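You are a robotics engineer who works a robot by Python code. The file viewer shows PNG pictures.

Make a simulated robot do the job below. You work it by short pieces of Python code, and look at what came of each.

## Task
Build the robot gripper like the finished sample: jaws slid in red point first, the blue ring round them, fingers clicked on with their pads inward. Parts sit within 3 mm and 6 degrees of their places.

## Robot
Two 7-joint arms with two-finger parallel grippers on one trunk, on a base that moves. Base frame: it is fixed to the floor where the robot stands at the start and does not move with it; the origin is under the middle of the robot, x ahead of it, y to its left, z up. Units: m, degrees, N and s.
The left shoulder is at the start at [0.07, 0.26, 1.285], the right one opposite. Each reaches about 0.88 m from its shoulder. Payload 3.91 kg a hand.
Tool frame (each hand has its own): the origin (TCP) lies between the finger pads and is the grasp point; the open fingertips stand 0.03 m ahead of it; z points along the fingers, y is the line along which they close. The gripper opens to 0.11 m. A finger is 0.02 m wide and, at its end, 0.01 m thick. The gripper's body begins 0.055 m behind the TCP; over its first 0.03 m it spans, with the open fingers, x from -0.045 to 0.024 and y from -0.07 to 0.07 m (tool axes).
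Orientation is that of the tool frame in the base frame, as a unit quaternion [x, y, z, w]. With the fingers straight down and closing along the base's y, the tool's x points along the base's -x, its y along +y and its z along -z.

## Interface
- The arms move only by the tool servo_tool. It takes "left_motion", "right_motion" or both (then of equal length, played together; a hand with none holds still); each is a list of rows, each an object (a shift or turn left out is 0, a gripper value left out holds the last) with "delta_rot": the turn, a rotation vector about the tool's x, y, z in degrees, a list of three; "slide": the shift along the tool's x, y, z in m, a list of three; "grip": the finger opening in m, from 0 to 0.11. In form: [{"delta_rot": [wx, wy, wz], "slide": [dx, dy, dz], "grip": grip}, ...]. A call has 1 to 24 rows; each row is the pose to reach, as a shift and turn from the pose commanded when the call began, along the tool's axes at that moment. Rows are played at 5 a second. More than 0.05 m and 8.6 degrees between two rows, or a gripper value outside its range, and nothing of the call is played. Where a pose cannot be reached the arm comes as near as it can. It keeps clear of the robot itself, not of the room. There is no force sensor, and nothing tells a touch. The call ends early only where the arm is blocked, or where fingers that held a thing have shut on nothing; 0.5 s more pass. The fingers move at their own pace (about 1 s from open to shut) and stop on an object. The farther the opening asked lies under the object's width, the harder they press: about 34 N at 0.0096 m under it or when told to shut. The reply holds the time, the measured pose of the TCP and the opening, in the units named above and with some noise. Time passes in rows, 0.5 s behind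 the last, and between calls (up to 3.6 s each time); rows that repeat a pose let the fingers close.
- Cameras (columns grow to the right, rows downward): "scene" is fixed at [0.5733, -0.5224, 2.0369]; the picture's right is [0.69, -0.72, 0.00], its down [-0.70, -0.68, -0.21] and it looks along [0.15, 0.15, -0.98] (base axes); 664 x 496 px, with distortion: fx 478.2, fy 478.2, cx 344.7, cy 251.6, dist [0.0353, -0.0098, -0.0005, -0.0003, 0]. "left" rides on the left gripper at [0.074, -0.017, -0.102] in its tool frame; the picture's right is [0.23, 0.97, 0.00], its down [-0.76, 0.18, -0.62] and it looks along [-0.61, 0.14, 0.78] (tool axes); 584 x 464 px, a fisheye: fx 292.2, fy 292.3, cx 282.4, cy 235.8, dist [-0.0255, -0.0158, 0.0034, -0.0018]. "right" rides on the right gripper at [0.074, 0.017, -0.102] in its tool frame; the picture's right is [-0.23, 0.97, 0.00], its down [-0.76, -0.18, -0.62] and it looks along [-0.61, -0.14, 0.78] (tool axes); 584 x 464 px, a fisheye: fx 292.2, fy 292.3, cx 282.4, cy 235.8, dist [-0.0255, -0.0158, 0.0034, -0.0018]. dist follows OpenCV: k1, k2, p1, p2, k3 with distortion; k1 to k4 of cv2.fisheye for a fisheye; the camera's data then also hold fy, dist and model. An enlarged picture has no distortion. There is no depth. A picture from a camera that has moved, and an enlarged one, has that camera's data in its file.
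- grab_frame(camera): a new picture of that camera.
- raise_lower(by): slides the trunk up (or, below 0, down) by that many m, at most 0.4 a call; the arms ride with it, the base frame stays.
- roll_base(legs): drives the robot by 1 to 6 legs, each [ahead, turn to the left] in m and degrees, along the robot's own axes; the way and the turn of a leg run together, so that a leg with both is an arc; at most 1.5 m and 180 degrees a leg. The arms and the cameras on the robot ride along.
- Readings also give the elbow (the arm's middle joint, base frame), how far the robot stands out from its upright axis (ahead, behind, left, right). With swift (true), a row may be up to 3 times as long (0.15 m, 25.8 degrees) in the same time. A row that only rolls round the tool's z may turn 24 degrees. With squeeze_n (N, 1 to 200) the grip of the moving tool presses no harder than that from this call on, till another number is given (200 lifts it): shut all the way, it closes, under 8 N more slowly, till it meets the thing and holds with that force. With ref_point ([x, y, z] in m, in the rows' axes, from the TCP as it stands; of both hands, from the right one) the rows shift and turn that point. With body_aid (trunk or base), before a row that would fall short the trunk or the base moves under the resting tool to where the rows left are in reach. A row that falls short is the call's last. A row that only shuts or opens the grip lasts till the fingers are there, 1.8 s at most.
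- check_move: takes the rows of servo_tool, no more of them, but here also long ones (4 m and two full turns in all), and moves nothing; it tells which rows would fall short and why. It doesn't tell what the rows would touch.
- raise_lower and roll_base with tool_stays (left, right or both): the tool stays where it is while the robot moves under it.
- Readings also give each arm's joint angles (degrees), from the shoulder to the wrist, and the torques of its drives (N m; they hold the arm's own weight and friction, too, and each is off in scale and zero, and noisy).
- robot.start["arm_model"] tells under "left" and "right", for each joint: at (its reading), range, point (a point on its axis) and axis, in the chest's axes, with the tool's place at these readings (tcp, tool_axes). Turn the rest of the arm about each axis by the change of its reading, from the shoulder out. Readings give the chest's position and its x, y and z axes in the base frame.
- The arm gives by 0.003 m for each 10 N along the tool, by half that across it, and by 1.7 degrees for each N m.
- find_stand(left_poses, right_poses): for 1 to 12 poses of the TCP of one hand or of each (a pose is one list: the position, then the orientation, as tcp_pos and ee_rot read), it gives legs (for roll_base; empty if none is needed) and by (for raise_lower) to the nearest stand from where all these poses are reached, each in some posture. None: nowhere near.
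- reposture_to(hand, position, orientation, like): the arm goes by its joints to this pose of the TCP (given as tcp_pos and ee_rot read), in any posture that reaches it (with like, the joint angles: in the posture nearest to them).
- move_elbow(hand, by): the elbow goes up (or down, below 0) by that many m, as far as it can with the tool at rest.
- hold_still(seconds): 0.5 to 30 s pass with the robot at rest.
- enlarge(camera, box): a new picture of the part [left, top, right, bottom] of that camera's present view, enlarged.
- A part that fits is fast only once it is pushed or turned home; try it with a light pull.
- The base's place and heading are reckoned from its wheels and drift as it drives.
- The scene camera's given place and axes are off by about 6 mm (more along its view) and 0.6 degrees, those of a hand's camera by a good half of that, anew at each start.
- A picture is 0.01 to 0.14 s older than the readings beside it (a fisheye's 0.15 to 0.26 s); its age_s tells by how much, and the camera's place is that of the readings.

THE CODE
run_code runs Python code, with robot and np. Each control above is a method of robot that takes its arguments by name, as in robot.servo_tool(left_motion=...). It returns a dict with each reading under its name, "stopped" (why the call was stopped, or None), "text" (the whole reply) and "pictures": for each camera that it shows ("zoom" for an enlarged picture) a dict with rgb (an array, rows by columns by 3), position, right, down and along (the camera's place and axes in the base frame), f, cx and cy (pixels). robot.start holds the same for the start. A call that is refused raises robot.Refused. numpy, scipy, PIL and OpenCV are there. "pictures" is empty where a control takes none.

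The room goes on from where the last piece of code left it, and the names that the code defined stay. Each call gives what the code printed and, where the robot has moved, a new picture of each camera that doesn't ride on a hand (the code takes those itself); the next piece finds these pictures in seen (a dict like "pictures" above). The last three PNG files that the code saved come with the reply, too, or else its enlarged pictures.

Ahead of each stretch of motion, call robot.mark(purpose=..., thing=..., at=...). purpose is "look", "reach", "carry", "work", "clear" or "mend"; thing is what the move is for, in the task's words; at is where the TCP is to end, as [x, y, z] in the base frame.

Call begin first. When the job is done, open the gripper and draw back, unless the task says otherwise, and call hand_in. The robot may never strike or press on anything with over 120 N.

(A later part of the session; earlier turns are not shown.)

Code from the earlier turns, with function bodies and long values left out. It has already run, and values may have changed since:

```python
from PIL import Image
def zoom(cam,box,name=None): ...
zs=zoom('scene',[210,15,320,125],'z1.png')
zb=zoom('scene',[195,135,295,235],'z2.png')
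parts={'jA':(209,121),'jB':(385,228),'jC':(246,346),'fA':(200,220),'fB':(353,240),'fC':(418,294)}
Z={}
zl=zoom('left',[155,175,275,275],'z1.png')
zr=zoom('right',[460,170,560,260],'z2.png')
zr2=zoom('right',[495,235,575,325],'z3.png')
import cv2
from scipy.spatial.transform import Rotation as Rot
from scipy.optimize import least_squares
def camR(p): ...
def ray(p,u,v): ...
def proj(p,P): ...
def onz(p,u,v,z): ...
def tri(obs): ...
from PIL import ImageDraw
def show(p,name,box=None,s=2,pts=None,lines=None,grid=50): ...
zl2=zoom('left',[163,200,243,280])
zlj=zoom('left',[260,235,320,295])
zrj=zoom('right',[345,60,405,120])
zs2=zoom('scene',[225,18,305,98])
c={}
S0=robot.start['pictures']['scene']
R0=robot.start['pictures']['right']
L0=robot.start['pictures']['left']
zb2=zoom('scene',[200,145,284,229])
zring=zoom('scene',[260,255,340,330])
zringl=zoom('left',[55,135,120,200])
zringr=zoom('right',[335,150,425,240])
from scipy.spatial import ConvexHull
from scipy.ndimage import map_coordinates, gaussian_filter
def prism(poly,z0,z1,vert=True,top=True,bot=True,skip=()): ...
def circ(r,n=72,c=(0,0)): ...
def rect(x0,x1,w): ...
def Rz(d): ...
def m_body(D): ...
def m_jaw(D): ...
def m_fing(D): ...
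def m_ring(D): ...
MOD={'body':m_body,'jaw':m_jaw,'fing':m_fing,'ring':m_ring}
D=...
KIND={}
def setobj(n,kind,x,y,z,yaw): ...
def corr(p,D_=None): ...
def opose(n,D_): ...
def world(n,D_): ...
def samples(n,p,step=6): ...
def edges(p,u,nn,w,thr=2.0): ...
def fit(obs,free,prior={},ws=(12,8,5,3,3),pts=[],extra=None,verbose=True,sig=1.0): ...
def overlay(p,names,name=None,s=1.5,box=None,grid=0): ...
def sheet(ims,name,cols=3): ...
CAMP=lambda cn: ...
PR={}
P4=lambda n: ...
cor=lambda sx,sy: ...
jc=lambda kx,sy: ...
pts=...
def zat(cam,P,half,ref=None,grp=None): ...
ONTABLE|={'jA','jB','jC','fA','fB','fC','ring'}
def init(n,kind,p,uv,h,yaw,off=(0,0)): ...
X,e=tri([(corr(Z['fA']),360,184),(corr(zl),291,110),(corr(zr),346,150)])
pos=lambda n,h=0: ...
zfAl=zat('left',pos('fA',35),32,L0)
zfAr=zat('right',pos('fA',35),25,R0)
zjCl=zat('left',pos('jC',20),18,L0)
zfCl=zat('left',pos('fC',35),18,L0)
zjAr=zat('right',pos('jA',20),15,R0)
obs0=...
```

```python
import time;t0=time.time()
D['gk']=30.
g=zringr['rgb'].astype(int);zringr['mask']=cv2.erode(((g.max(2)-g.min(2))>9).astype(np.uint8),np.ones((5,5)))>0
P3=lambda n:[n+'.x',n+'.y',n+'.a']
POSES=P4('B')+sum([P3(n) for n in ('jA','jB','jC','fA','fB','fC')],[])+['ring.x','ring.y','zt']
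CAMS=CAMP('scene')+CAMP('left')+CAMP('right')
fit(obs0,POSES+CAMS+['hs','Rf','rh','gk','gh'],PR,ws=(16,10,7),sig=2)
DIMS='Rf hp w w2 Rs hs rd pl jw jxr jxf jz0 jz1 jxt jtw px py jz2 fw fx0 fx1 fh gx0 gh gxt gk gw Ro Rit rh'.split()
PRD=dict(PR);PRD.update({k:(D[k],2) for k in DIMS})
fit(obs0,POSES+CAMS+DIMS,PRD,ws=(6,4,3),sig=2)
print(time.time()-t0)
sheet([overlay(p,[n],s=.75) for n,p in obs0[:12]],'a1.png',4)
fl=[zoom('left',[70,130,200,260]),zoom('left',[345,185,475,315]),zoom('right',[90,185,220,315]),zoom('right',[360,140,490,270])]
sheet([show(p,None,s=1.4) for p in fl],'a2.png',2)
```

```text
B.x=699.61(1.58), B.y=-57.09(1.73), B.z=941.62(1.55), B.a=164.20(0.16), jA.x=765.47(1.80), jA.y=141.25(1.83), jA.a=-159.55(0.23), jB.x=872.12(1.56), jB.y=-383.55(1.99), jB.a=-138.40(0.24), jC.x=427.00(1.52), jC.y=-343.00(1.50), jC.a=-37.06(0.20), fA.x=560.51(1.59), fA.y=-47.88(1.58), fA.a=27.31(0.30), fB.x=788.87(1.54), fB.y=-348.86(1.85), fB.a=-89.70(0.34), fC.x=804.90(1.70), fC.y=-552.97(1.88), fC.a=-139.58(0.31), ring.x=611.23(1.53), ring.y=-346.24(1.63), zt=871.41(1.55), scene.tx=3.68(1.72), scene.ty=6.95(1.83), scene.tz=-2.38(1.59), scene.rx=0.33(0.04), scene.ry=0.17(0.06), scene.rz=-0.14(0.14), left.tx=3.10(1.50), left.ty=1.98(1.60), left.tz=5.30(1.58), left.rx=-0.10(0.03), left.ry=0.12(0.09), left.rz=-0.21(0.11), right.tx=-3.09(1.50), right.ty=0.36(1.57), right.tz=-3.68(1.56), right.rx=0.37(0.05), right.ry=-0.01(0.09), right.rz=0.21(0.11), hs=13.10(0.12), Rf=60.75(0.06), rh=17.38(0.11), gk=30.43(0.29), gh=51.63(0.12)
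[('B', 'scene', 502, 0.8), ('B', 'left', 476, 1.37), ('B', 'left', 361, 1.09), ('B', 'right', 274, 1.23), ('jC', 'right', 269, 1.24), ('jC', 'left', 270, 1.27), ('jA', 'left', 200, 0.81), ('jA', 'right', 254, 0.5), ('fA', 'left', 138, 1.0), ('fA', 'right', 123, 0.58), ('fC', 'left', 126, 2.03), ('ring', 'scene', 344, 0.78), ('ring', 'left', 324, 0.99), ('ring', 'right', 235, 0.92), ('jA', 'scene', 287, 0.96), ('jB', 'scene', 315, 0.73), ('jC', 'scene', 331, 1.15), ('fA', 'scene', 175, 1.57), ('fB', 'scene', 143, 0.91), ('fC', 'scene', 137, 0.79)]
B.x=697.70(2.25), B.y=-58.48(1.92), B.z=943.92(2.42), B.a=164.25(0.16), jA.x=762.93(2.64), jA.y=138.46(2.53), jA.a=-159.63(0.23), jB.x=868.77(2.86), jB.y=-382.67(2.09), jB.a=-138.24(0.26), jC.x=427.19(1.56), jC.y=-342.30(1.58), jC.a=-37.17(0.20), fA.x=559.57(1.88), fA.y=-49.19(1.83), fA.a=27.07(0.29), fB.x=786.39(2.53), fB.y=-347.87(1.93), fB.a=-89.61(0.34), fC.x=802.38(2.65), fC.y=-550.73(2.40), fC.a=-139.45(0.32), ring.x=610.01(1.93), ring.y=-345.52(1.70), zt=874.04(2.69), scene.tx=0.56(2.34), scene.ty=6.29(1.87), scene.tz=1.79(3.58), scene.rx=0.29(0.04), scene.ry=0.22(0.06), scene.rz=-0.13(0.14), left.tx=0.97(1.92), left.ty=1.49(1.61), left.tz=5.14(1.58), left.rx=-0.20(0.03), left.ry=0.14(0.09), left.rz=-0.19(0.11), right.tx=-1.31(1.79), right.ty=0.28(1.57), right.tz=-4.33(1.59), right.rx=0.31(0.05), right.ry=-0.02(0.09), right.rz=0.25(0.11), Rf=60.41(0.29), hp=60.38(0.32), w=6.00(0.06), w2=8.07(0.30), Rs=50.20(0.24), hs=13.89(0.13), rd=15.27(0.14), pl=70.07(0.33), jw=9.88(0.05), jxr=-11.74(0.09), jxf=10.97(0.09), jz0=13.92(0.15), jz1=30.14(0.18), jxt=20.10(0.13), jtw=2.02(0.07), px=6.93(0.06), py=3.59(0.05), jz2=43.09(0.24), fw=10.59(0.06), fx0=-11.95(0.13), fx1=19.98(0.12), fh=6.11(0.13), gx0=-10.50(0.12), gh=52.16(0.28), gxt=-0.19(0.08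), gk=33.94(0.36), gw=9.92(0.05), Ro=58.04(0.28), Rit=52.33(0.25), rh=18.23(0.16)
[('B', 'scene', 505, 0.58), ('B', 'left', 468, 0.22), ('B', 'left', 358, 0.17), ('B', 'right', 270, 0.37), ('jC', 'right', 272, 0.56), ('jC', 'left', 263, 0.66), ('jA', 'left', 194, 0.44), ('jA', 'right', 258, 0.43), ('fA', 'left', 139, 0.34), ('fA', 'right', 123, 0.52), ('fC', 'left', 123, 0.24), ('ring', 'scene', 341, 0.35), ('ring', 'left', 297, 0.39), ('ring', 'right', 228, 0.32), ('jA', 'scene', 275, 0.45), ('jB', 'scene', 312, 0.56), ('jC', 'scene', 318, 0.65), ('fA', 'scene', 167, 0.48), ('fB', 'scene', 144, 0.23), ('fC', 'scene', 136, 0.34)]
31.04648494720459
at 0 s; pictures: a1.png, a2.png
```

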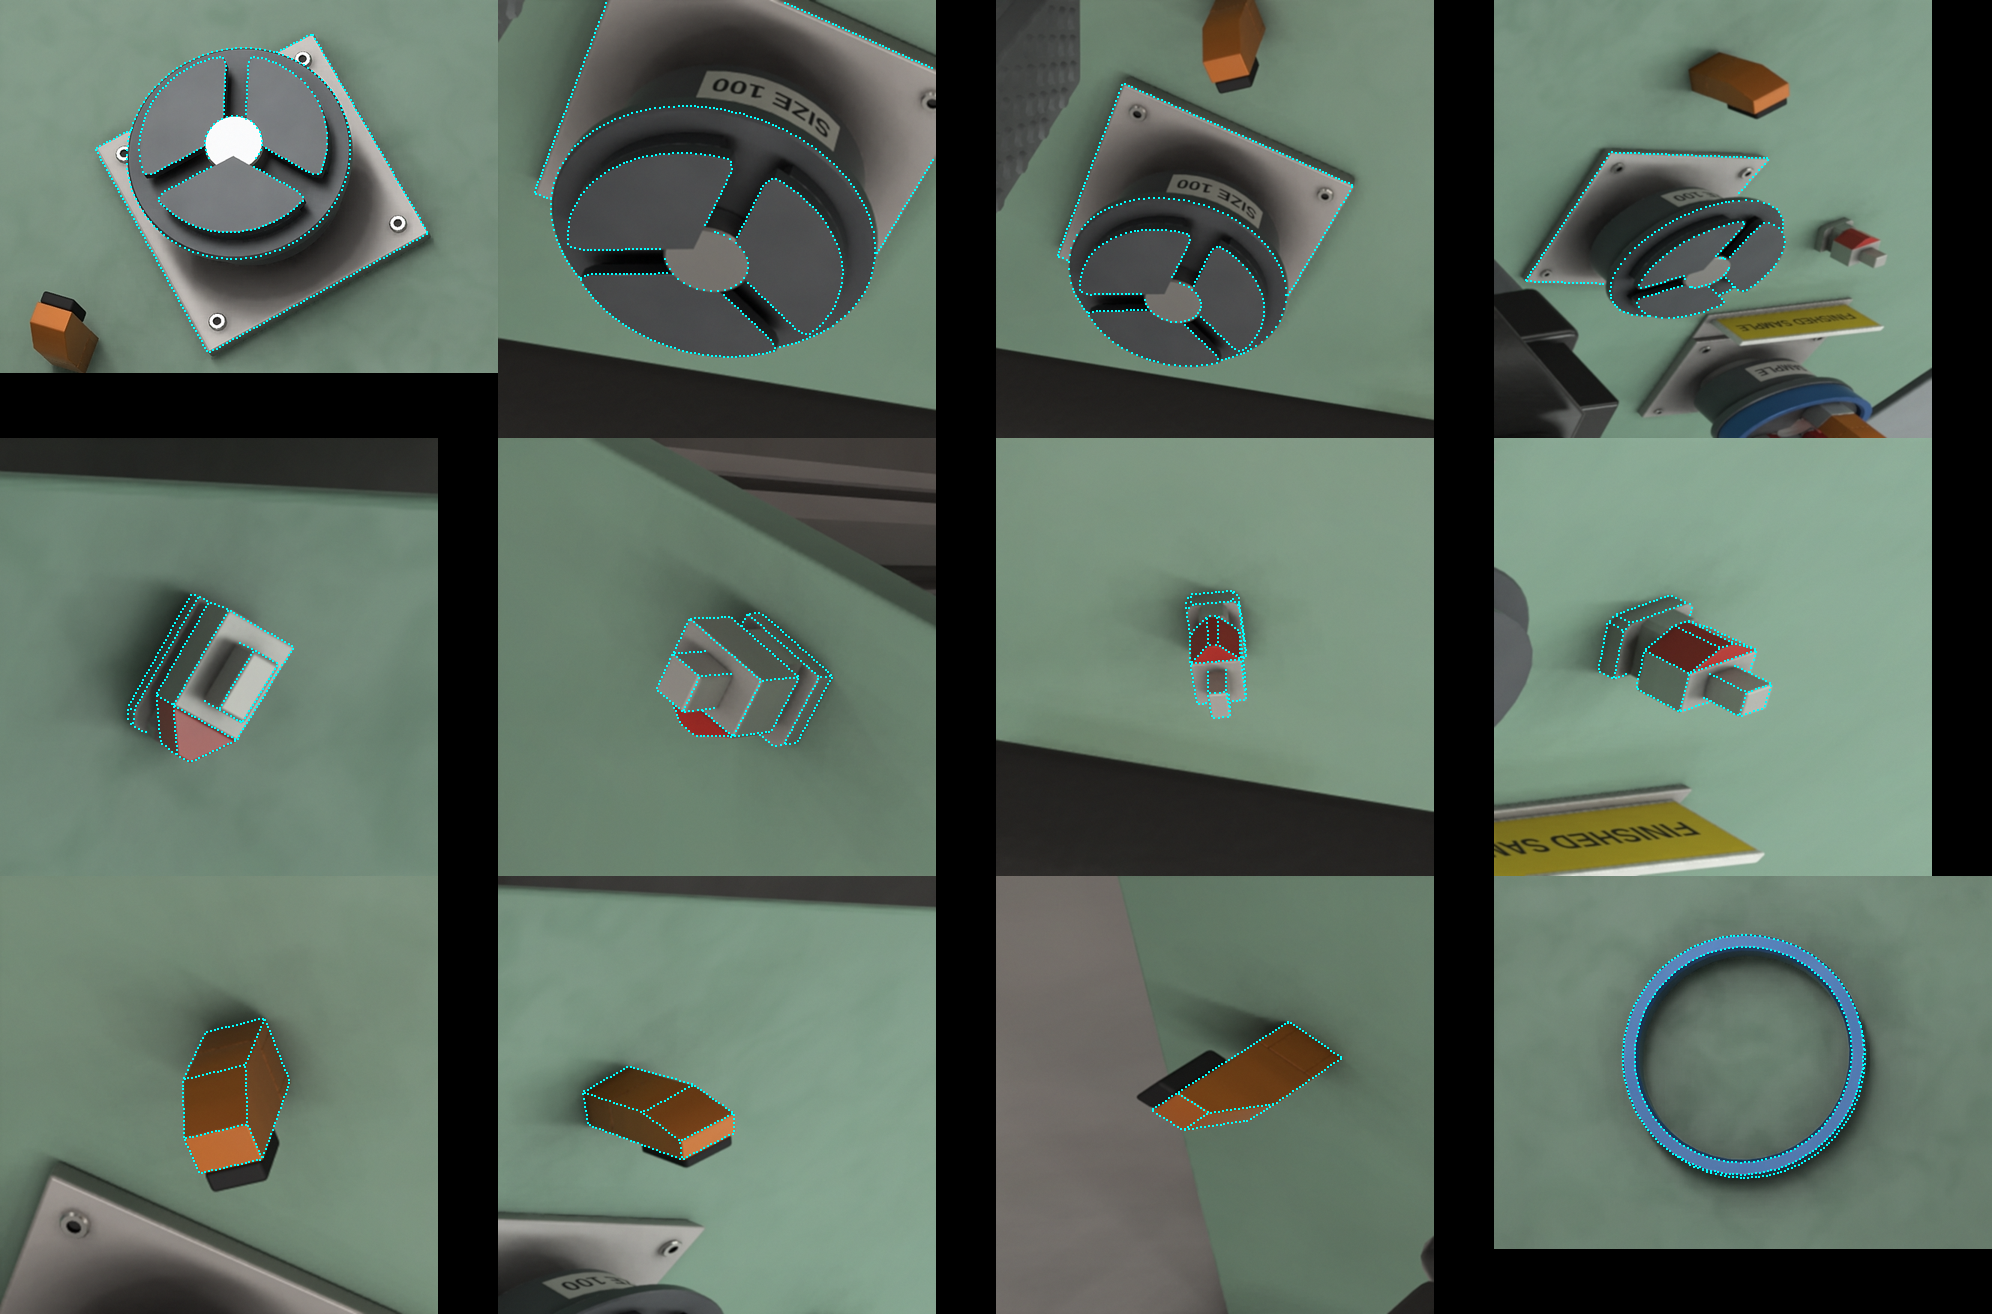

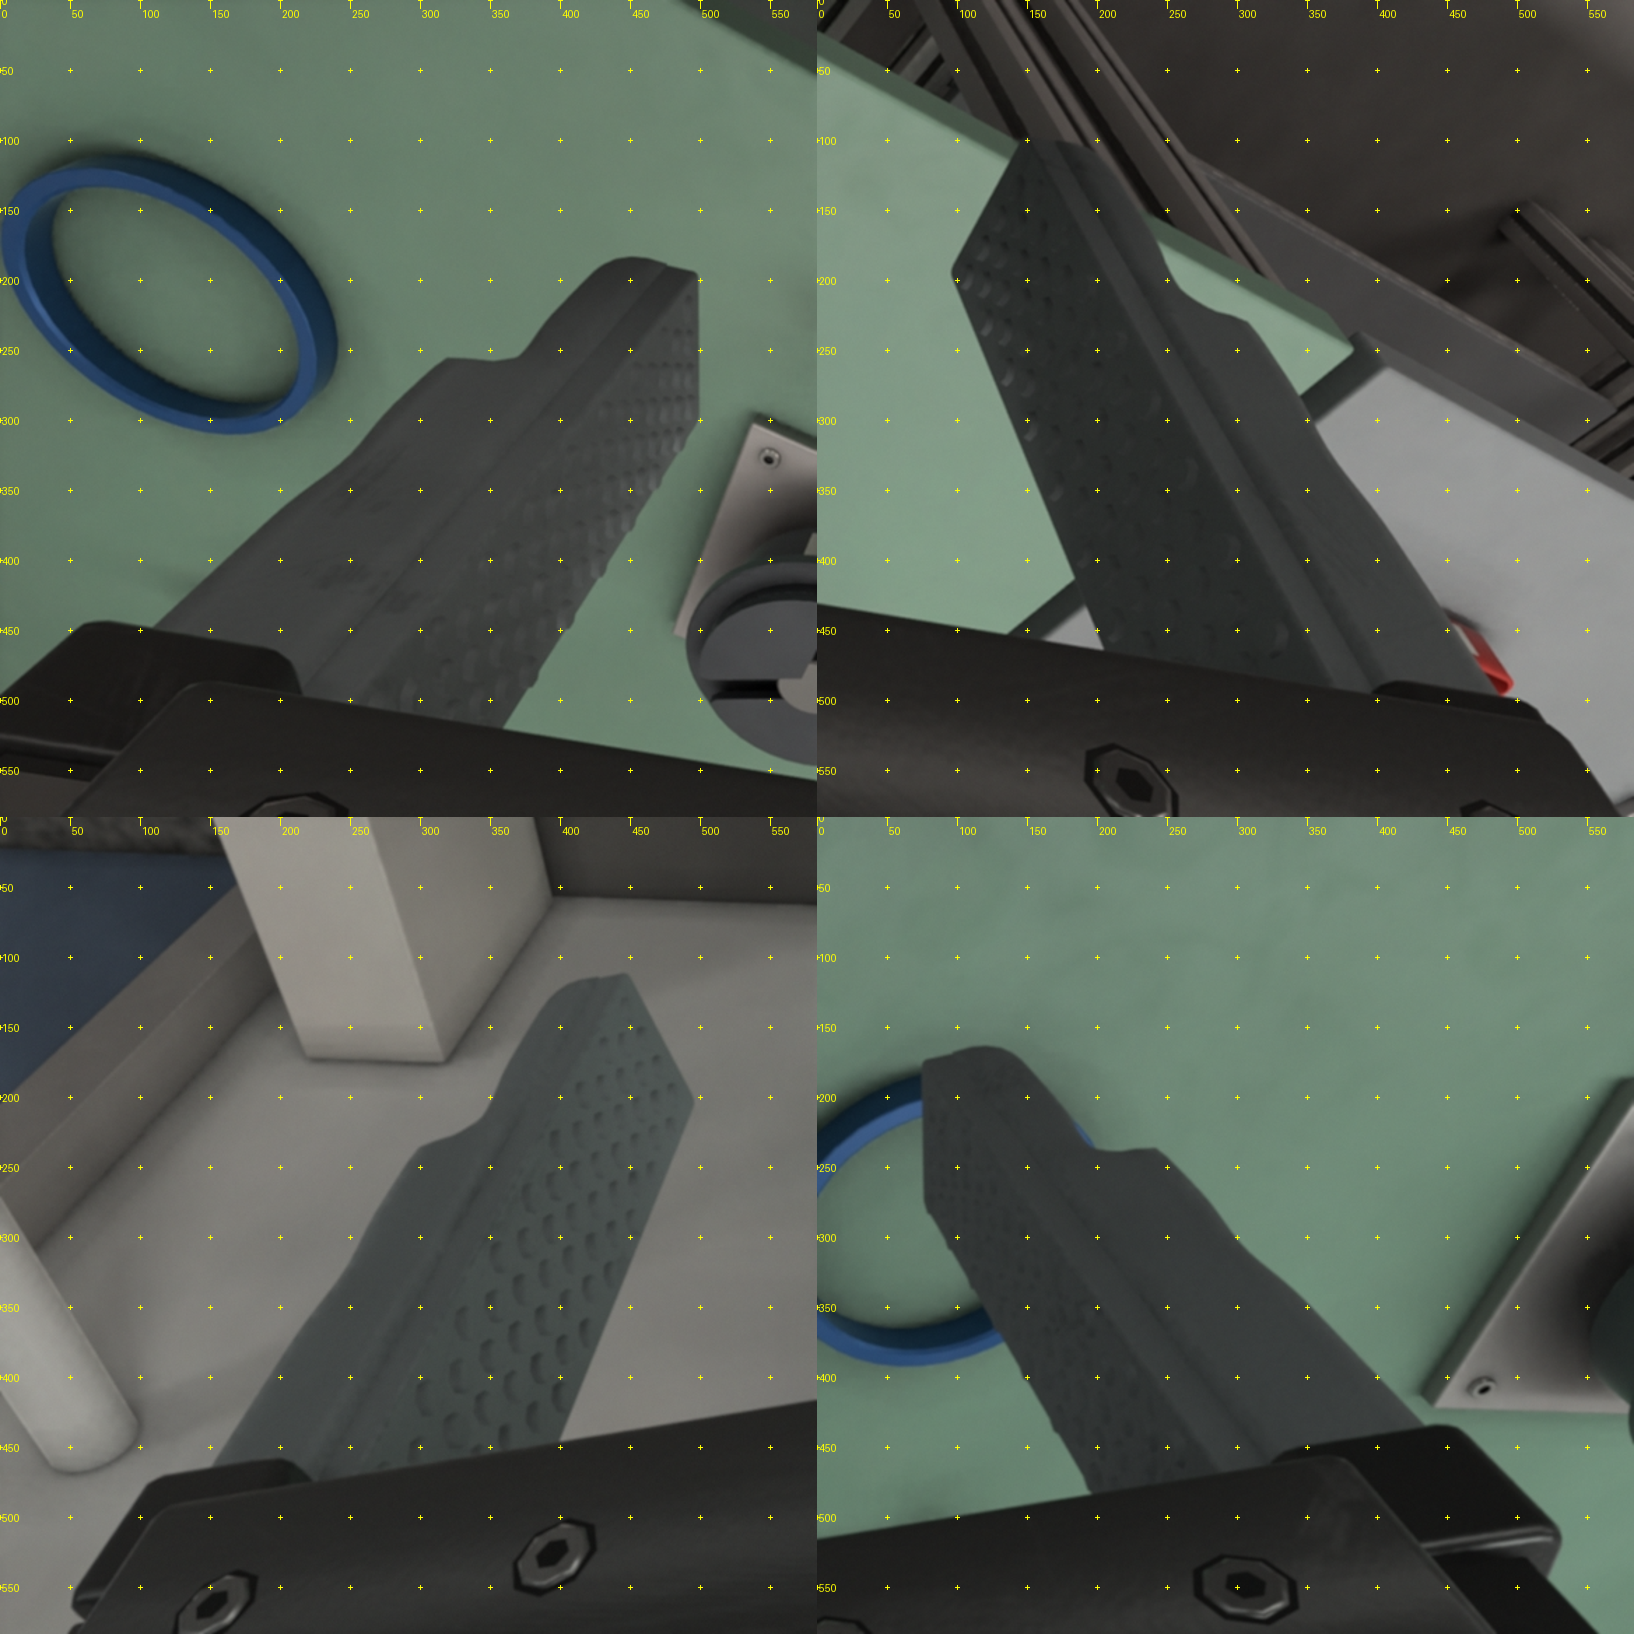

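```python
def Tpose(r,h): return Rot.from_quat(r[h+'_ee_rot']).as_matrix(),np.array(r[h+'_tcp_pos'])
tips=[('left',fl[0],-1,[(499,194),(499,303)]),('left',fl[1],1,[(146,99),(95,193)]),('right',fl[2],-1,[(448,111),(496,204)]),('right',fl[3],1,[(75,174),(77,279)])]
for h,p,sy,uvs in tips:
    p['cam']=h
    R,t=Tpose(robot.start,h)
    for q in (p,corr(p)):
        out=[]
        for uv in uvs:
            o,d=ray(q,*uv);o=R.T@(o-t);d=R.T@d;out.append((o+d*(sy*.055-o[1])/d[1])*1000)
        print(h,sy,out,o*1000)
r=robot.grab_frame(camera='right');print(r.keys());print(r['text'])
# sample
X=onz(corr(zs2),320,241,(D['B.z']+D['hs'])/1000)*1000;print(X)
setobj('S','body',X[0],X[1],D['B.z'],174)
fit([('S',zs2)],P3('S'),ws=(10,6,3))
sm=[]
for k in range(3):
    a=D['S.a']+120*k;q=pos('S')+Rz(a)@[35,0,30]
    setobj(f'sf{k}','fing',*q,a+180);sm.append(f'sf{k}')
setobj('sr','ring',*pos('S'),0)
overlay(zs2,sm+['sr','S'],'b1.png',s=2)
```

```text
left -1 [array([ 14.8663, -55.    ,  20.9443]), array([ -3.6283, -55.    ,  20.301 ])] [  73.3  -17.4 -102.7]
left -1 [array([  6.7072, -55.    ,  31.2757]), array([-13.0627, -55.    ,  30.795 ])] [ 69.2631 -15.4736 -99.6019]
left 1 [array([ 9.3737, 55.    , 29.5364]), array([-9.6104, 55.    , 29.785 ])] [  73.3  -17.4 -102.7]
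left 1 [array([ 7.1813, 55.    , 28.2595]), array([-11.122,  55.   ,  28.299])] [ 69.2631 -15.4736 -99.6019]
right -1 [array([  8.3345, -55.    ,  29.2378]), array([-10.0623, -55.    ,  28.7645])] [  74.2035   15.8965 -101.6838]
right -1 [array([ 12.391 , -55.    ,  25.3318]), array([ -5.7991, -55.    ,  24.8213])] [  76.9232   15.1743 -105.2403]
right 1 [array([ 1.8292, 55.    , 42.0876]), array([-18.8051,  55.    ,  41.5287])] [  74.2035   15.8965 -101.6838]
right 1 [array([ 4.2234, 55.    , 40.4654]), array([-16.8469,  55.    ,  40.2843])] [  76.9232   15.1743 -105.2403]
dict_keys(['stopped', 'text', 'taken', 'pictures'])
taken
[960.1568 129.3656 957.8131]
S.x=960.50(0.04), S.y=129.81(0.05), S.a=176.22(0.07)
[('S', 'scene', 321, 0.47)]
at 0 s; pictures: b1.png
```

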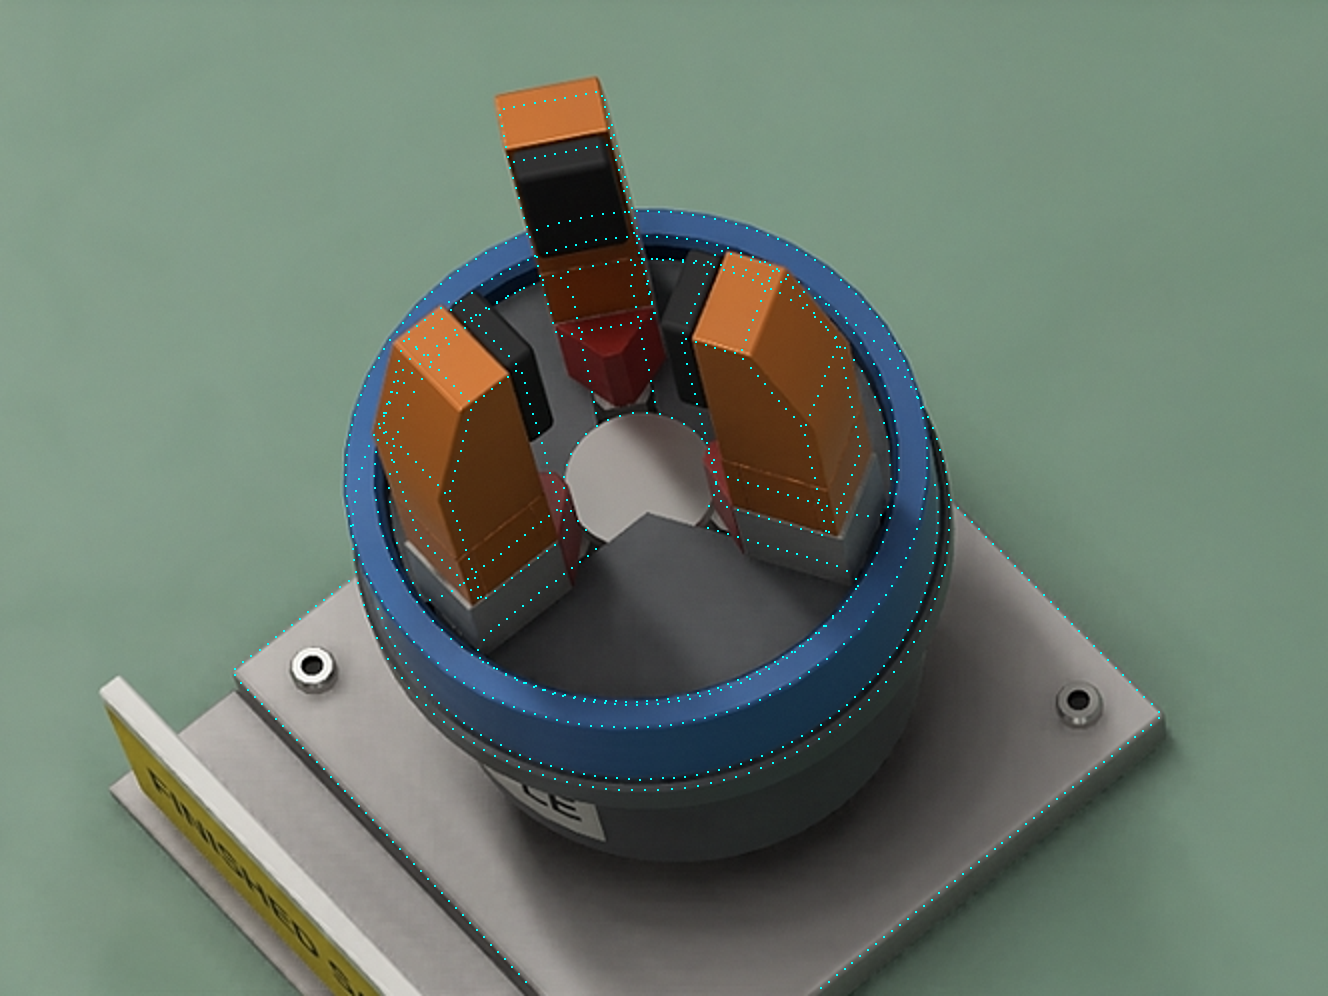

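```python
D.update(tipw=9.3,tipz=30.,tipx=0.,tipy=55.)
D['gx0']=-11;D['gx1']=11;D['gxt']=-.7;D['gp0']=27;D['gp1']=51;D['gpx']=17.5
for n in ('fA','fB','fC'):
    s_=Rz(D[n+'.a'])@[.5,0,0];D[n+'.x']+=s_[0];D[n+'.y']+=s_[1]
# nominal mounts
MOUNT={}
for h,p in (('left',L0),('right',R0)):
    R,t=Tpose(robot.start,h);MOUNT[h]=(R.T@camR(p),R.T@(p['position']-t));print(h,MOUNT[h], p['position'])
def tipres(D_):
    r=[]
    for h,p,sy,uvs in tips:
        R,t=Tpose(robot.start,h)
        for sx,uv in zip((1,-1),uvs):
            r+=list((proj(corr(p,D_),R@np.array([D_['tipx']+sx*D_['tipw'],sy*D_['tipy'],D_['tipz']])/1000+t)[0]-uv)/2.0)
    return r
PRD.update(tipw=(9.5,1),tipz=(30,.7),tipx=(0,.3),tipy=(55,.4),gx0=(-11,1),pl=(70,.15),Ro=(58,.2))
fit(obs0,POSES+CAMS+DIMS+['tipw','tipz','tipx','tipy'],PRD,ws=(4,3),sig=2.5,extra=tipres)
print(np.round(tipres(D),1))
fit([('S',zs2)],P3('S'),ws=(10,6,3))
for k in range(3):
    a=D['S.a']+120*k;q=pos('S')+Rz(a)@[37,0,30]
    setobj(f'sf{k}','fing',*q,a+180)
    fit([(f'sf{k}',zs2)],[f'sf{k}.x',f'sf{k}.y'],ws=(5,3,2),verbose=False)
    print(k,Rz(-a)@(pos(f'sf{k}')-pos('S')))
overlay(zs2,sm,'b2.png',s=3,box=[150,20,480,360])
```

```text
left (array([[ 0.2269, -0.7619, -0.6068],
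       [ 0.9739,  0.1784,  0.1401],
       [ 0.0015, -0.6228,  0.7824]]), array([ 0.0733, -0.0174, -0.1027])) [0.3124 0.0121 1.3641]
right (array([[-0.2283, -0.7606, -0.6078],
       [ 0.9736, -0.1803, -0.14  ],
       [-0.003 , -0.6237,  0.7817]]), array([ 0.0742,  0.0159, -0.1017])) [ 0.3462 -0.4568  1.2814]
B.x=694.03(0.74), B.y=-56.88(0.28), B.z=945.35(1.07), B.a=164.54(0.09), jA.x=757.85(0.83), jA.y=139.26(0.43), jA.a=-159.41(0.23), jB.x=865.63(0.90), jB.y=-378.32(0.36), jB.a=-137.93(0.28), jC.x=426.46(0.61), jC.y=-340.37(0.19), jC.a=-36.92(0.19), fA.x=556.97(0.68), fA.y=-48.12(0.22), fA.a=27.29(0.31), fB.x=783.59(0.83), fB.y=-344.58(0.31), fB.a=-89.30(0.40), fC.x=800.18(0.89), fC.y=-545.98(0.38), fC.a=-139.15(0.36), ring.x=608.27(0.72), ring.y=-342.65(0.21), zt=875.91(1.11), scene.tx=-1.72(1.35), scene.ty=4.64(0.97), scene.tz=7.11(1.00), scene.rx=0.26(0.04), scene.ry=0.12(0.07), scene.rz=-0.41(0.05), left.tx=0.62(0.19), left.ty=-0.83(0.49), left.tz=4.59(0.96), left.rx=-0.22(0.03), left.ry=0.32(0.04), left.rz=-0.42(0.04), right.tx=0.99(0.20), right.ty=-0.16(0.52), right.tz=-4.22(0.99), right.rx=0.31(0.06), right.ry=0.14(0.04), right.rz=0.02(0.04), Rf=60.08(0.08), hp=59.99(0.19), w=5.97(0.07), w2=8.08(0.39), Rs=49.93(0.08), hs=13.81(0.14), rd=15.17(0.15), pl=69.74(0.07), jw=9.82(0.03), jxr=-11.70(0.09), jxf=10.91(0.08), jz0=13.81(0.17), jz1=29.94(0.14), jxt=19.98(0.10), jtw=2.01(0.08), px=6.93(0.06), py=3.52(0.05), jz2=42.82(0.17), fw=10.54(0.04), fx0=-11.86(0.15), fx1=19.88(0.10), fh=6.07(0.15), gx0=-10.87(0.08), gh=51.91(0.18), gxt=-0.61(0.08), gk=33.81(0.40), gw=9.86(0.04), Ro=57.75(0.07), Rit=52.04(0.07), rh=18.09(0.17), tipw=9.56(0.14), tipz=29.83(0.65), tipx=-0.03(0.29), tipy=54.78(0.33)
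[('B', 'scene', 501, 0.58), ('B', 'left', 469, 0.19), ('B', 'left', 357, 0.15), ('B', 'right', 268, 0.32), ('jC', 'right', 271, 0.49), ('jC', 'left', 262, 0.65), ('jA', 'left', 193, 0.46), ('jA', 'right', 257, 0.42), ('fA', 'left', 139, 0.3), ('fA', 'right', 123, 0.49), ('fC', 'left', 123, 0.24), ('ring', 'scene', 341, 0.39), ('ring', 'left', 296, 0.42), ('ring', 'right', 230, 0.37), ('jA', 'scene', 280, 0.47), ('jB', 'scene', 309, 0.55), ('jC', 'scene', 319, 0.66), ('fA', 'scene', 166, 0.47), ('fB', 'scene', 136, 0.29), ('fC', 'scene', 136, 0.33)]
[-0.1  0.4  0.  -1.1  0.3 -0.8 -1.   1.  -0.1  0.5  0.4  0.4  0.6  0.1  0.1 -1. ]
S.x=958.38(0.08), S.y=132.07(0.05), S.a=176.58(0.09)
[('S', 'scene', 225, 0.69)]
0 [36.0809 -0.7537 30.    ]
1 [38.2365 -2.596  30.    ]
2 [35.9704  0.2852 30.    ]
at 0 s; pictures: b2.png
```

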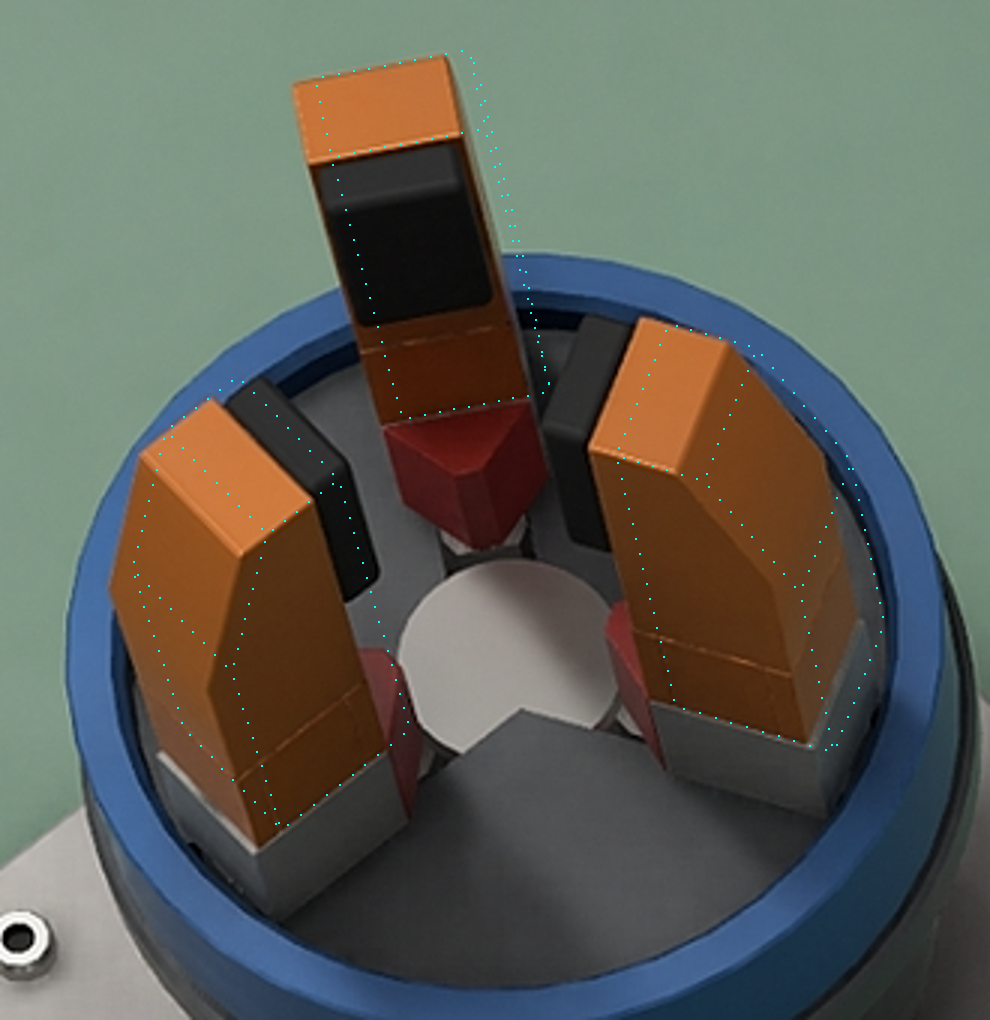

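```python
X=onz(corr(zs2),320,241,(D['B.z']+D['hs'])/1000)*1000
setobj('S','body',X[0],X[1],D['B.z'],176.5)
fit([('S',zs2)],P3('S'),ws=(6,3,3))
for k in range(3):
    a=D['S.a']+120*k;q=pos('S')+Rz(a)@[37,0,30]
    setobj(f'sf{k}','fing',*q,a+180)
    fit([(f'sf{k}',zs2)],[f'sf{k}.x',f'sf{k}.y'],ws=(5,3,2),verbose=False)
    print(k,Rz(-a)@(pos(f'sf{k}')-pos('S')))
def Rtool(yaw): return Rz(yaw)@np.diag([-1.,1,-1])
def pose7(p,yaw): return list(np.array(p)/1000)+list(Rot.from_matrix(Rtool(yaw)).as_quat())
SL=[D['B.a'],D['B.a']-120,D['B.a']-240]
slot=lambda k,r,h:pos('B')+Rz(D['B.a']-120*k)@[r,0,h]
rp=[pose7(pos('jC',46),-37),pose7(slot(0,75,46),-15.5),pose7(pos('jB',46),42),pose7(slot(1,75,46),44.5),pose7(slot(2,75,46),-75.5),pose7(pos('fC',55),41),pose7(pos('fB',55),-89)]
lp=[pose7(pos('jA',46),20.6),pose7(slot(1,75,46),44.5),pose7(pos('fA',55),27)]
print(robot.find_stand(right_poses=rp)['text'])
print(robot.find_stand(right_poses=rp,left_poses=lp)['text'])
print(robot.find_stand(right_poses=rp+lp)['text'])
Sx=corr(S0)
for q in [(83,70),(222,330),(275,405),(507,267),(330,0)]: print('table',onz(Sx,*q,0.876))
print(onz(corr(R0),265,52,.876),onz(corr(R0),500,82,.876))
sheet([show(zoom('left',[0,0,330,230]),None,s=1.3,grid=0),show(zoom('left',[254,0,584,330]),None,s=1.3,grid=0),show(zoom('scene',[0,130,400,496]),None,s=1.3,grid=0),show(zoom('right',[150,0,520,150]),None,s=1.3,grid=0)],'c1.png',2)
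```

```text
S.x=954.22(0.04), S.y=131.48(0.05), S.a=176.45(0.07)
[('S', 'scene', 315, 0.4)]
0 [36.572  -0.5436 30.    ]
1 [36.3138  0.5298 30.    ]
2 [37.655   0.1904 30.    ]
legs: [[0.0, -33.7], [0.2704, 0.0], [0.0, 93.7]]
by: 0.1
legs: None
by: None
legs: [[0.0, -33.7], [0.2704, 0.0], [0.0, 93.7]]
by: 0.1
table [0.6214 0.4893 0.876 ]
table [ 0.4139 -0.2743  0.876 ]
table [ 0.3839 -0.487   0.876 ]
table [ 1.0038 -0.66    0.876 ]
table [1.2342 0.1765 0.876 ]
[ 0.3503 -0.4792  0.876 ] [ 0.4236 -0.1018  0.876 ]
at 0 s; pictures: scene, c1.png
```

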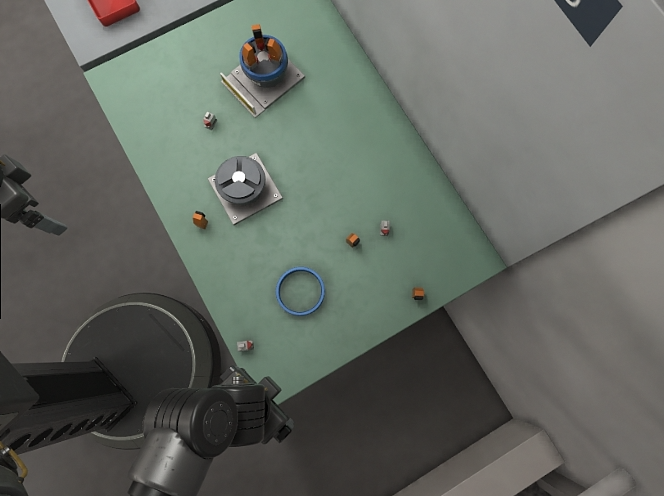

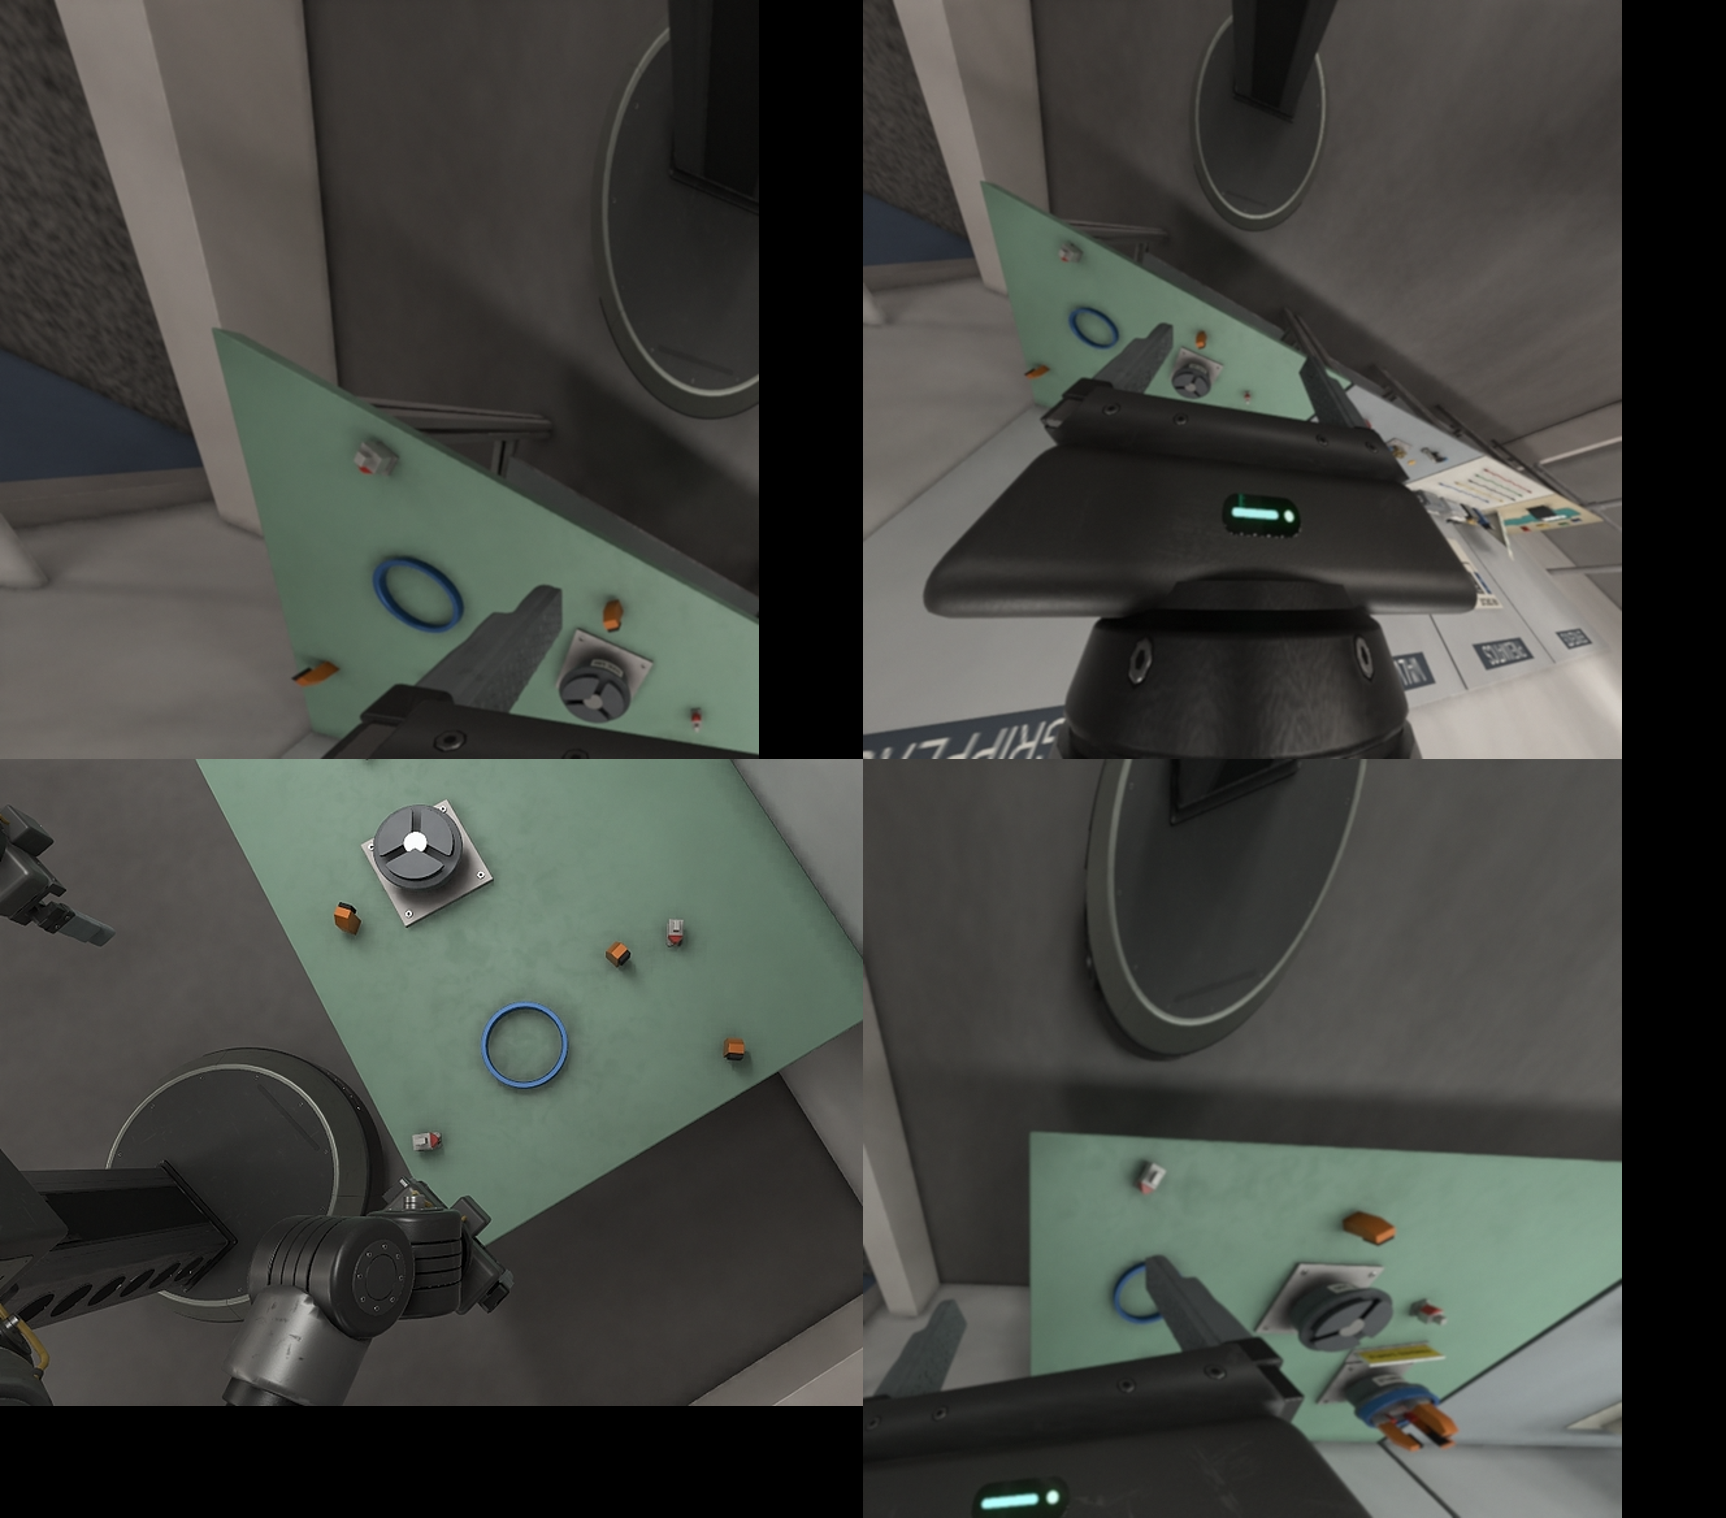

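```python
zz=zoom('left',[0,0,330,230]);zz['cam']='left'
print('leg foot',onz(corr(zz),549/1.3,425/1.3,0.0))
for h in (.1,.15,.2,.25,.3): 
    a=onz(corr(zz),515/1.3,462/1.3,h);b=onz(corr(zz),758/1.3,595/1.3,h);n_=Rz(-15.6)[:,0]
    print('shelf',h,a,b,a@n_,b@n_)
AM=robot.start['arm_model']
def rod(a,t):
    K=np.array([[0,-a[2],a[1]],[a[2],0,-a[0]],[-a[1],a[0],0]]);return np.eye(3)+np.sin(t)*K+(1-np.cos(t))*K@K
def fk(h,q):
    m=AM[h];R=np.eye(3);t=np.zeros(3);A=[];Pp=[]
    for i in range(7):
        a=np.array(m['axis'][i]);a=a/np.linalg.norm(a);p=np.array(m['point'][i])
        A.append(R@a);Pp.append(R@p+t)
        Ri=rod(a,np.radians(q[i]-m['at'][i]));t=t+R@(p-Ri@p);R=R@Ri
    x=R@np.array(m['tcp'])+t;A=np.array(A);Pp=np.array(Pp)
    return x,R@np.array(m['tool_axes']).T,np.vstack([np.cross(A,x-Pp).T,A.T]),Pp
def ik(h,x,R,q0,n=60,cen=0.0):
    rg=np.array(AM[h]['range']);q=np.array(q0,float);mid=rg.mean(1);hw=(rg[:,1]-rg[:,0])/2
    for it in range(n):
        x1,R1,J,_=fk(h,q);e=np.r_[x-x1,Rot.from_matrix(R@R1.T).as_rotvec()*.3];J=J*np.array([1,1,1,.3,.3,.3])[:,None]
        Jp=J.T@np.linalg.inv(J@J.T+1e-4*np.eye(6));dq=Jp@e
        if it<n-8: dq+=(np.eye(7)-Jp@J)@(-cen*((q-mid)/hw)**5)
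        dq*=min(1,.3/max(1e-9,abs(dq).max()));q=np.clip(q+np.degrees(dq),rg[:,0],rg[:,1])
    return q,np.linalg.norm(e),np.minimum(q-rg[:,0],rg[:,1]-q).min()
def tochest(base,p,yaw):
    bx,by,bh,bz=base;return Rz(-bh)@(np.array(p)/1000-[bx,by,bz]),Rtool(yaw-bh)
def seq(h,base,L,q=None,cur=None):
    q=np.array(AM[h]['at']) if q is None else q
    x0,R0_,_,_=fk(h,q);y0=base[2] if cur is None else cur;p0=(Rz(base[2])@x0+[base[0],base[1],base[3]])*1000
    for name,p,yaw in L:
        worst=0
        for s in np.linspace(0,1,9)[1:]:
            q,e,m=ik(h,*tochest(base,p0+(p-p0)*s,y0+(yaw-y0)*s),q,n=20,cen=.1);worst=max(worst,e)
        print(f'{h} {name:6s} yaw {yaw:6.0f} err {e*1000:5.1f} worst {worst*1000:5.1f} margin {m:4.0f}',np.round(q), np.round(fk(h,q)[3][3],2));p0=p;y0=yaw
for base in [(.19*.963,-.19*.269,-15.6,1.2845),(.17,-.10,0,1.2845),(.19*.963,-.19*.269,-15.6,1.18)]:
    print(base)
    seq('right',base,[('jC',pos('jC',46),143),('s0',slot(0,75,46),164.5),('jB',pos('jB',46),222),('s2',slot(2,75,46),104.5),('ring',pos('ring',40),90),('ringp',pos('B',40)+[-30,-45,0],150),('fB',pos('fB',55),90.7),('f0',slot(0,37,85),164.5),('fC',pos('fC',55),221),('f2',slot(2,37,85),104.5)])
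    seq('left',base,[('jA',pos('jA',46),-159.4),('s1',slot(1,80,46),-135.5),('fA',pos('fA',55),-152.7),('f0',slot(0,37,85),-195.5)])
```

```text
leg foot [ 0.4092 -0.4339  0.    ]
shelf 0.1 [ 0.5237 -0.51    0.1   ] [0.7577 0.4156 0.1   ] 0.64157310280197 0.6180540349147353
shelf 0.15 [ 0.5154 -0.4893  0.15  ] [0.7401 0.3996 0.15  ] 0.6279900540788078 0.6054042885009826
shelf 0.2 [ 0.5071 -0.4685  0.2   ] [0.7225 0.3836 0.2   ] 0.6144070053556455 0.5927545420872298
shelf 0.25 [ 0.4988 -0.4478  0.25  ] [0.7049 0.3677 0.25  ] 0.6008239566324833 0.580104795673477
shelf 0.3 [ 0.4905 -0.427   0.3   ] [0.6874 0.3517 0.3   ] 0.587240907909321 0.5674550492597241
(0.18297, -0.05111, -15.6, 1.2845)
right jC     yaw    143 err 142.4 worst 142.4 margin    0 [-66. 147.  41. 143. -49. -27.  40.] [ 0.38 -0.45  0.11]
right s0     yaw    164 err 424.7 worst 424.7 margin    0 [-66. 147.  71. 118. -61.  -1.  39.] [ 0.38 -0.44  0.13]
right jB     yaw    222 err 396.0 worst 396.0 margin    0 [-66. 147.  40.  61. -40.  29. -78.] [ 0.38 -0.45  0.11]
right s2     yaw    104 err 375.4 worst 379.6 margin    0 [-66. 147.  66. 100. -59.   7.  74.] [ 0.38 -0.44  0.12]
right ring   yaw     90 err 180.0 worst 347.6 margin    0 [-66. 147.  47. 110. -48.  -1.  72.] [ 0.38 -0.45  0.12]
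right ringp  yaw    150 err 377.2 worst 377.2 margin    0 [-66. 147.  68. 109. -60.   3.  39.] [ 0.38 -0.44  0.12]
right fB     yaw     91 err 310.8 worst 359.2 margin    0 [-66. 147.  48.  77. -48.  18.  57.] [ 0.38 -0.45  0.12]
right f0     yaw    164 err 409.4 worst 409.4 margin    0 [-66. 147.  73. 111. -63.   6.  32.] [ 0.38 -0.44  0.13]
right fC     yaw    221 err 281.3 worst 361.0 margin    0 [-66. 147.  26.  55. -31.  39. -87.] [ 0.38 -0.45  0.11]
right f2     yaw    104 err 387.6 worst 387.6 margin    0 [-66. 147.  71. 102. -63.   9.  80.] [ 0.38 -0.44  0.13]
left jA     yaw   -159 err 727.0 worst 727.0 margin    0 [ 129.  -16. -147.  117.   -3.   31. -172.] [0.37 0.14 0.21]
left s1     yaw   -136 err 552.6 worst 709.6 margin    0 [ 139.  -23. -147.  111.   15.   40. -172.] [0.32 0.1  0.24]
left fA     yaw   -153 err 577.9 worst 577.9 margin    0 [ 130.  -23. -147.  119.    5.   21. -172.] [0.35 0.1  0.2 ]
left f0     yaw   -196 err 713.2 worst 713.2 margin    0 [ 161.  -23. -147.  114.   41.   55. -172.] [0.2  0.1  0.32]
(0.17, -0.1, 0, 1.2845)
right jC     yaw    143 err 202.8 worst 202.8 margin    0 [-66. 147.  34. 144. -49. -37.  59.] [ 0.38 -0.45  0.11]
right s0     yaw    164 err 351.9 worst 351.9 margin    0 [-66. 147.  68. 114. -60.   2.  43.] [ 0.38 -0.44  0.13]
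right jB     yaw    222 err 259.5 worst 316.1 margin    0 [-66. 147.  33.  63. -38.  31. -72.] [ 0.38 -0.45  0.11]
right s2     yaw    104 err 281.1 worst 281.1 margin    0 [-66. 147.  62.  99. -59.   9.  79.] [ 0.38 -0.44  0.12]
right ring   yaw     90 err  99.7 worst 253.4 margin    0 [-66. 147.  38. 119. -43.  -7.  84.] [ 0.38 -0.45  0.11]
right ringp  yaw    150 err 294.1 worst 294.1 margin    0 [-66. 147.  64. 108. -59.   5.  44.] [ 0.38 -0.44  0.12]
right fB     yaw     91 err 183.1 worst 271.3 margin    0 [-66. 147.  41.  83. -45.  17.  65.] [ 0.38 -0.45  0.11]
right f0     yaw    164 err 329.9 worst 329.9 margin    0 [-66. 147.  70. 107. -63.   8.  35.] [ 0.38 -0.44  0.13]
right fC     yaw    221 err 125.1 worst 274.0 margin    0 [-66. 147.  19.  66. -30.  33. -81.] [ 0.38 -0.46  0.1 ]
right f2     yaw    104 err 297.3 worst 297.3 margin    0 [-66. 147.  68. 100. -63.  12.  83.] [ 0.38 -0.44  0.12]
left jA     yaw   -159 err 728.7 worst 728.7 margin    0 [ 150.  -23. -147.  106.   48.   61. -172.] [0.26 0.1  0.28]
left s1     yaw   -136 err 559.5 worst 719.2 margin    0 [ 150.  -23. -147.   96.   62.   61. -172.] [0.26 0.1  0.28]
left fA     yaw   -153 err 597.7 worst 597.7 margin    0 [ 147.  -23. -147.  108.   42.   48. -172.] [0.28 0.1  0.27]
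left f0     yaw   -196 err 698.1 worst 698.1 margin    0 [ 167.  -23. -147.  105.   71.   62. -172.] [0.17 0.1  0.33]
(0.18297, -0.05111, -15.6, 1.18)
right jC     yaw    143 err  87.7 worst  87.7 margin    0 [-66. 147.  60. 144. -63.  -6.  48.] [ 0.38 -0.44  0.12]
right s0     yaw    164 err 383.4 worst 383.4 margin    0 [-66. 147.  81. 115. -68.  12.  38.] [ 0.38 -0.44  0.13]
right jB     yaw    222 err 354.1 worst 354.8 margin    0 [-66. 147.  44.  58. -52.  35. -83.] [ 0.38 -0.45  0.11]
right s2     yaw    104 err 341.4 worst 341.4 margin    0 [-66. 147.  75.  97. -69.  17.  72.] [ 0.38 -0.44  0.13]
right ring   yaw     90 err 102.4 worst 309.5 margin    0 [-66. 147.  60. 112. -62.   8.  72.] [ 0.38 -0.44  0.12]
right ringp  yaw    150 err 337.9 worst 337.9 margin    0 [-66. 147.  77. 107. -68.  14.  37.] [ 0.38 -0.44  0.13]
right fB     yaw     91 err 260.7 worst 318.9 margin    0 [-66. 147.  57.  75. -61.  23.  52.] [ 0.38 -0.44  0.12]
right f0     yaw    164 err 381.0 worst 381.0 margin    0 [-66. 147.  82. 107. -71.  18.  29.] [ 0.38 -0.44  0.13]
right fC     yaw    221 err 231.9 worst 331.4 margin    0 [-66. 147.  29.  53. -44.  45. -94.] [ 0.38 -0.45  0.11]
right f2     yaw    104 err 363.4 worst 363.4 margin    0 [-66. 147.  79.  98. -72.  19.  77.] [ 0.38 -0.44  0.13]
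left jA     yaw   -159 err 725.4 worst 725.4 margin    0 [ 140.   -6. -147.  119.   -7.   37. -172.] [0.33 0.2  0.27]
left s1     yaw   -136 err 528.0 worst 704.9 margin    0 [ 149.  -23. -147.  116.   12.   40. -172.] [0.27 0.1  0.28]
left fA     yaw   -153 err 599.0 worst 599.0 margin    0 [ 135.  -11. -147.  133.  -16.    3. -172.] [0.35 0.17 0.24]
left f0     yaw   -196 err 712.2 worst 736.8 margin    0 [ 165.  -23. -147.  115.   34.   53. -172.] [0.18 0.1  0.32]
at 0 s; pictures: 041_zoom.png
```

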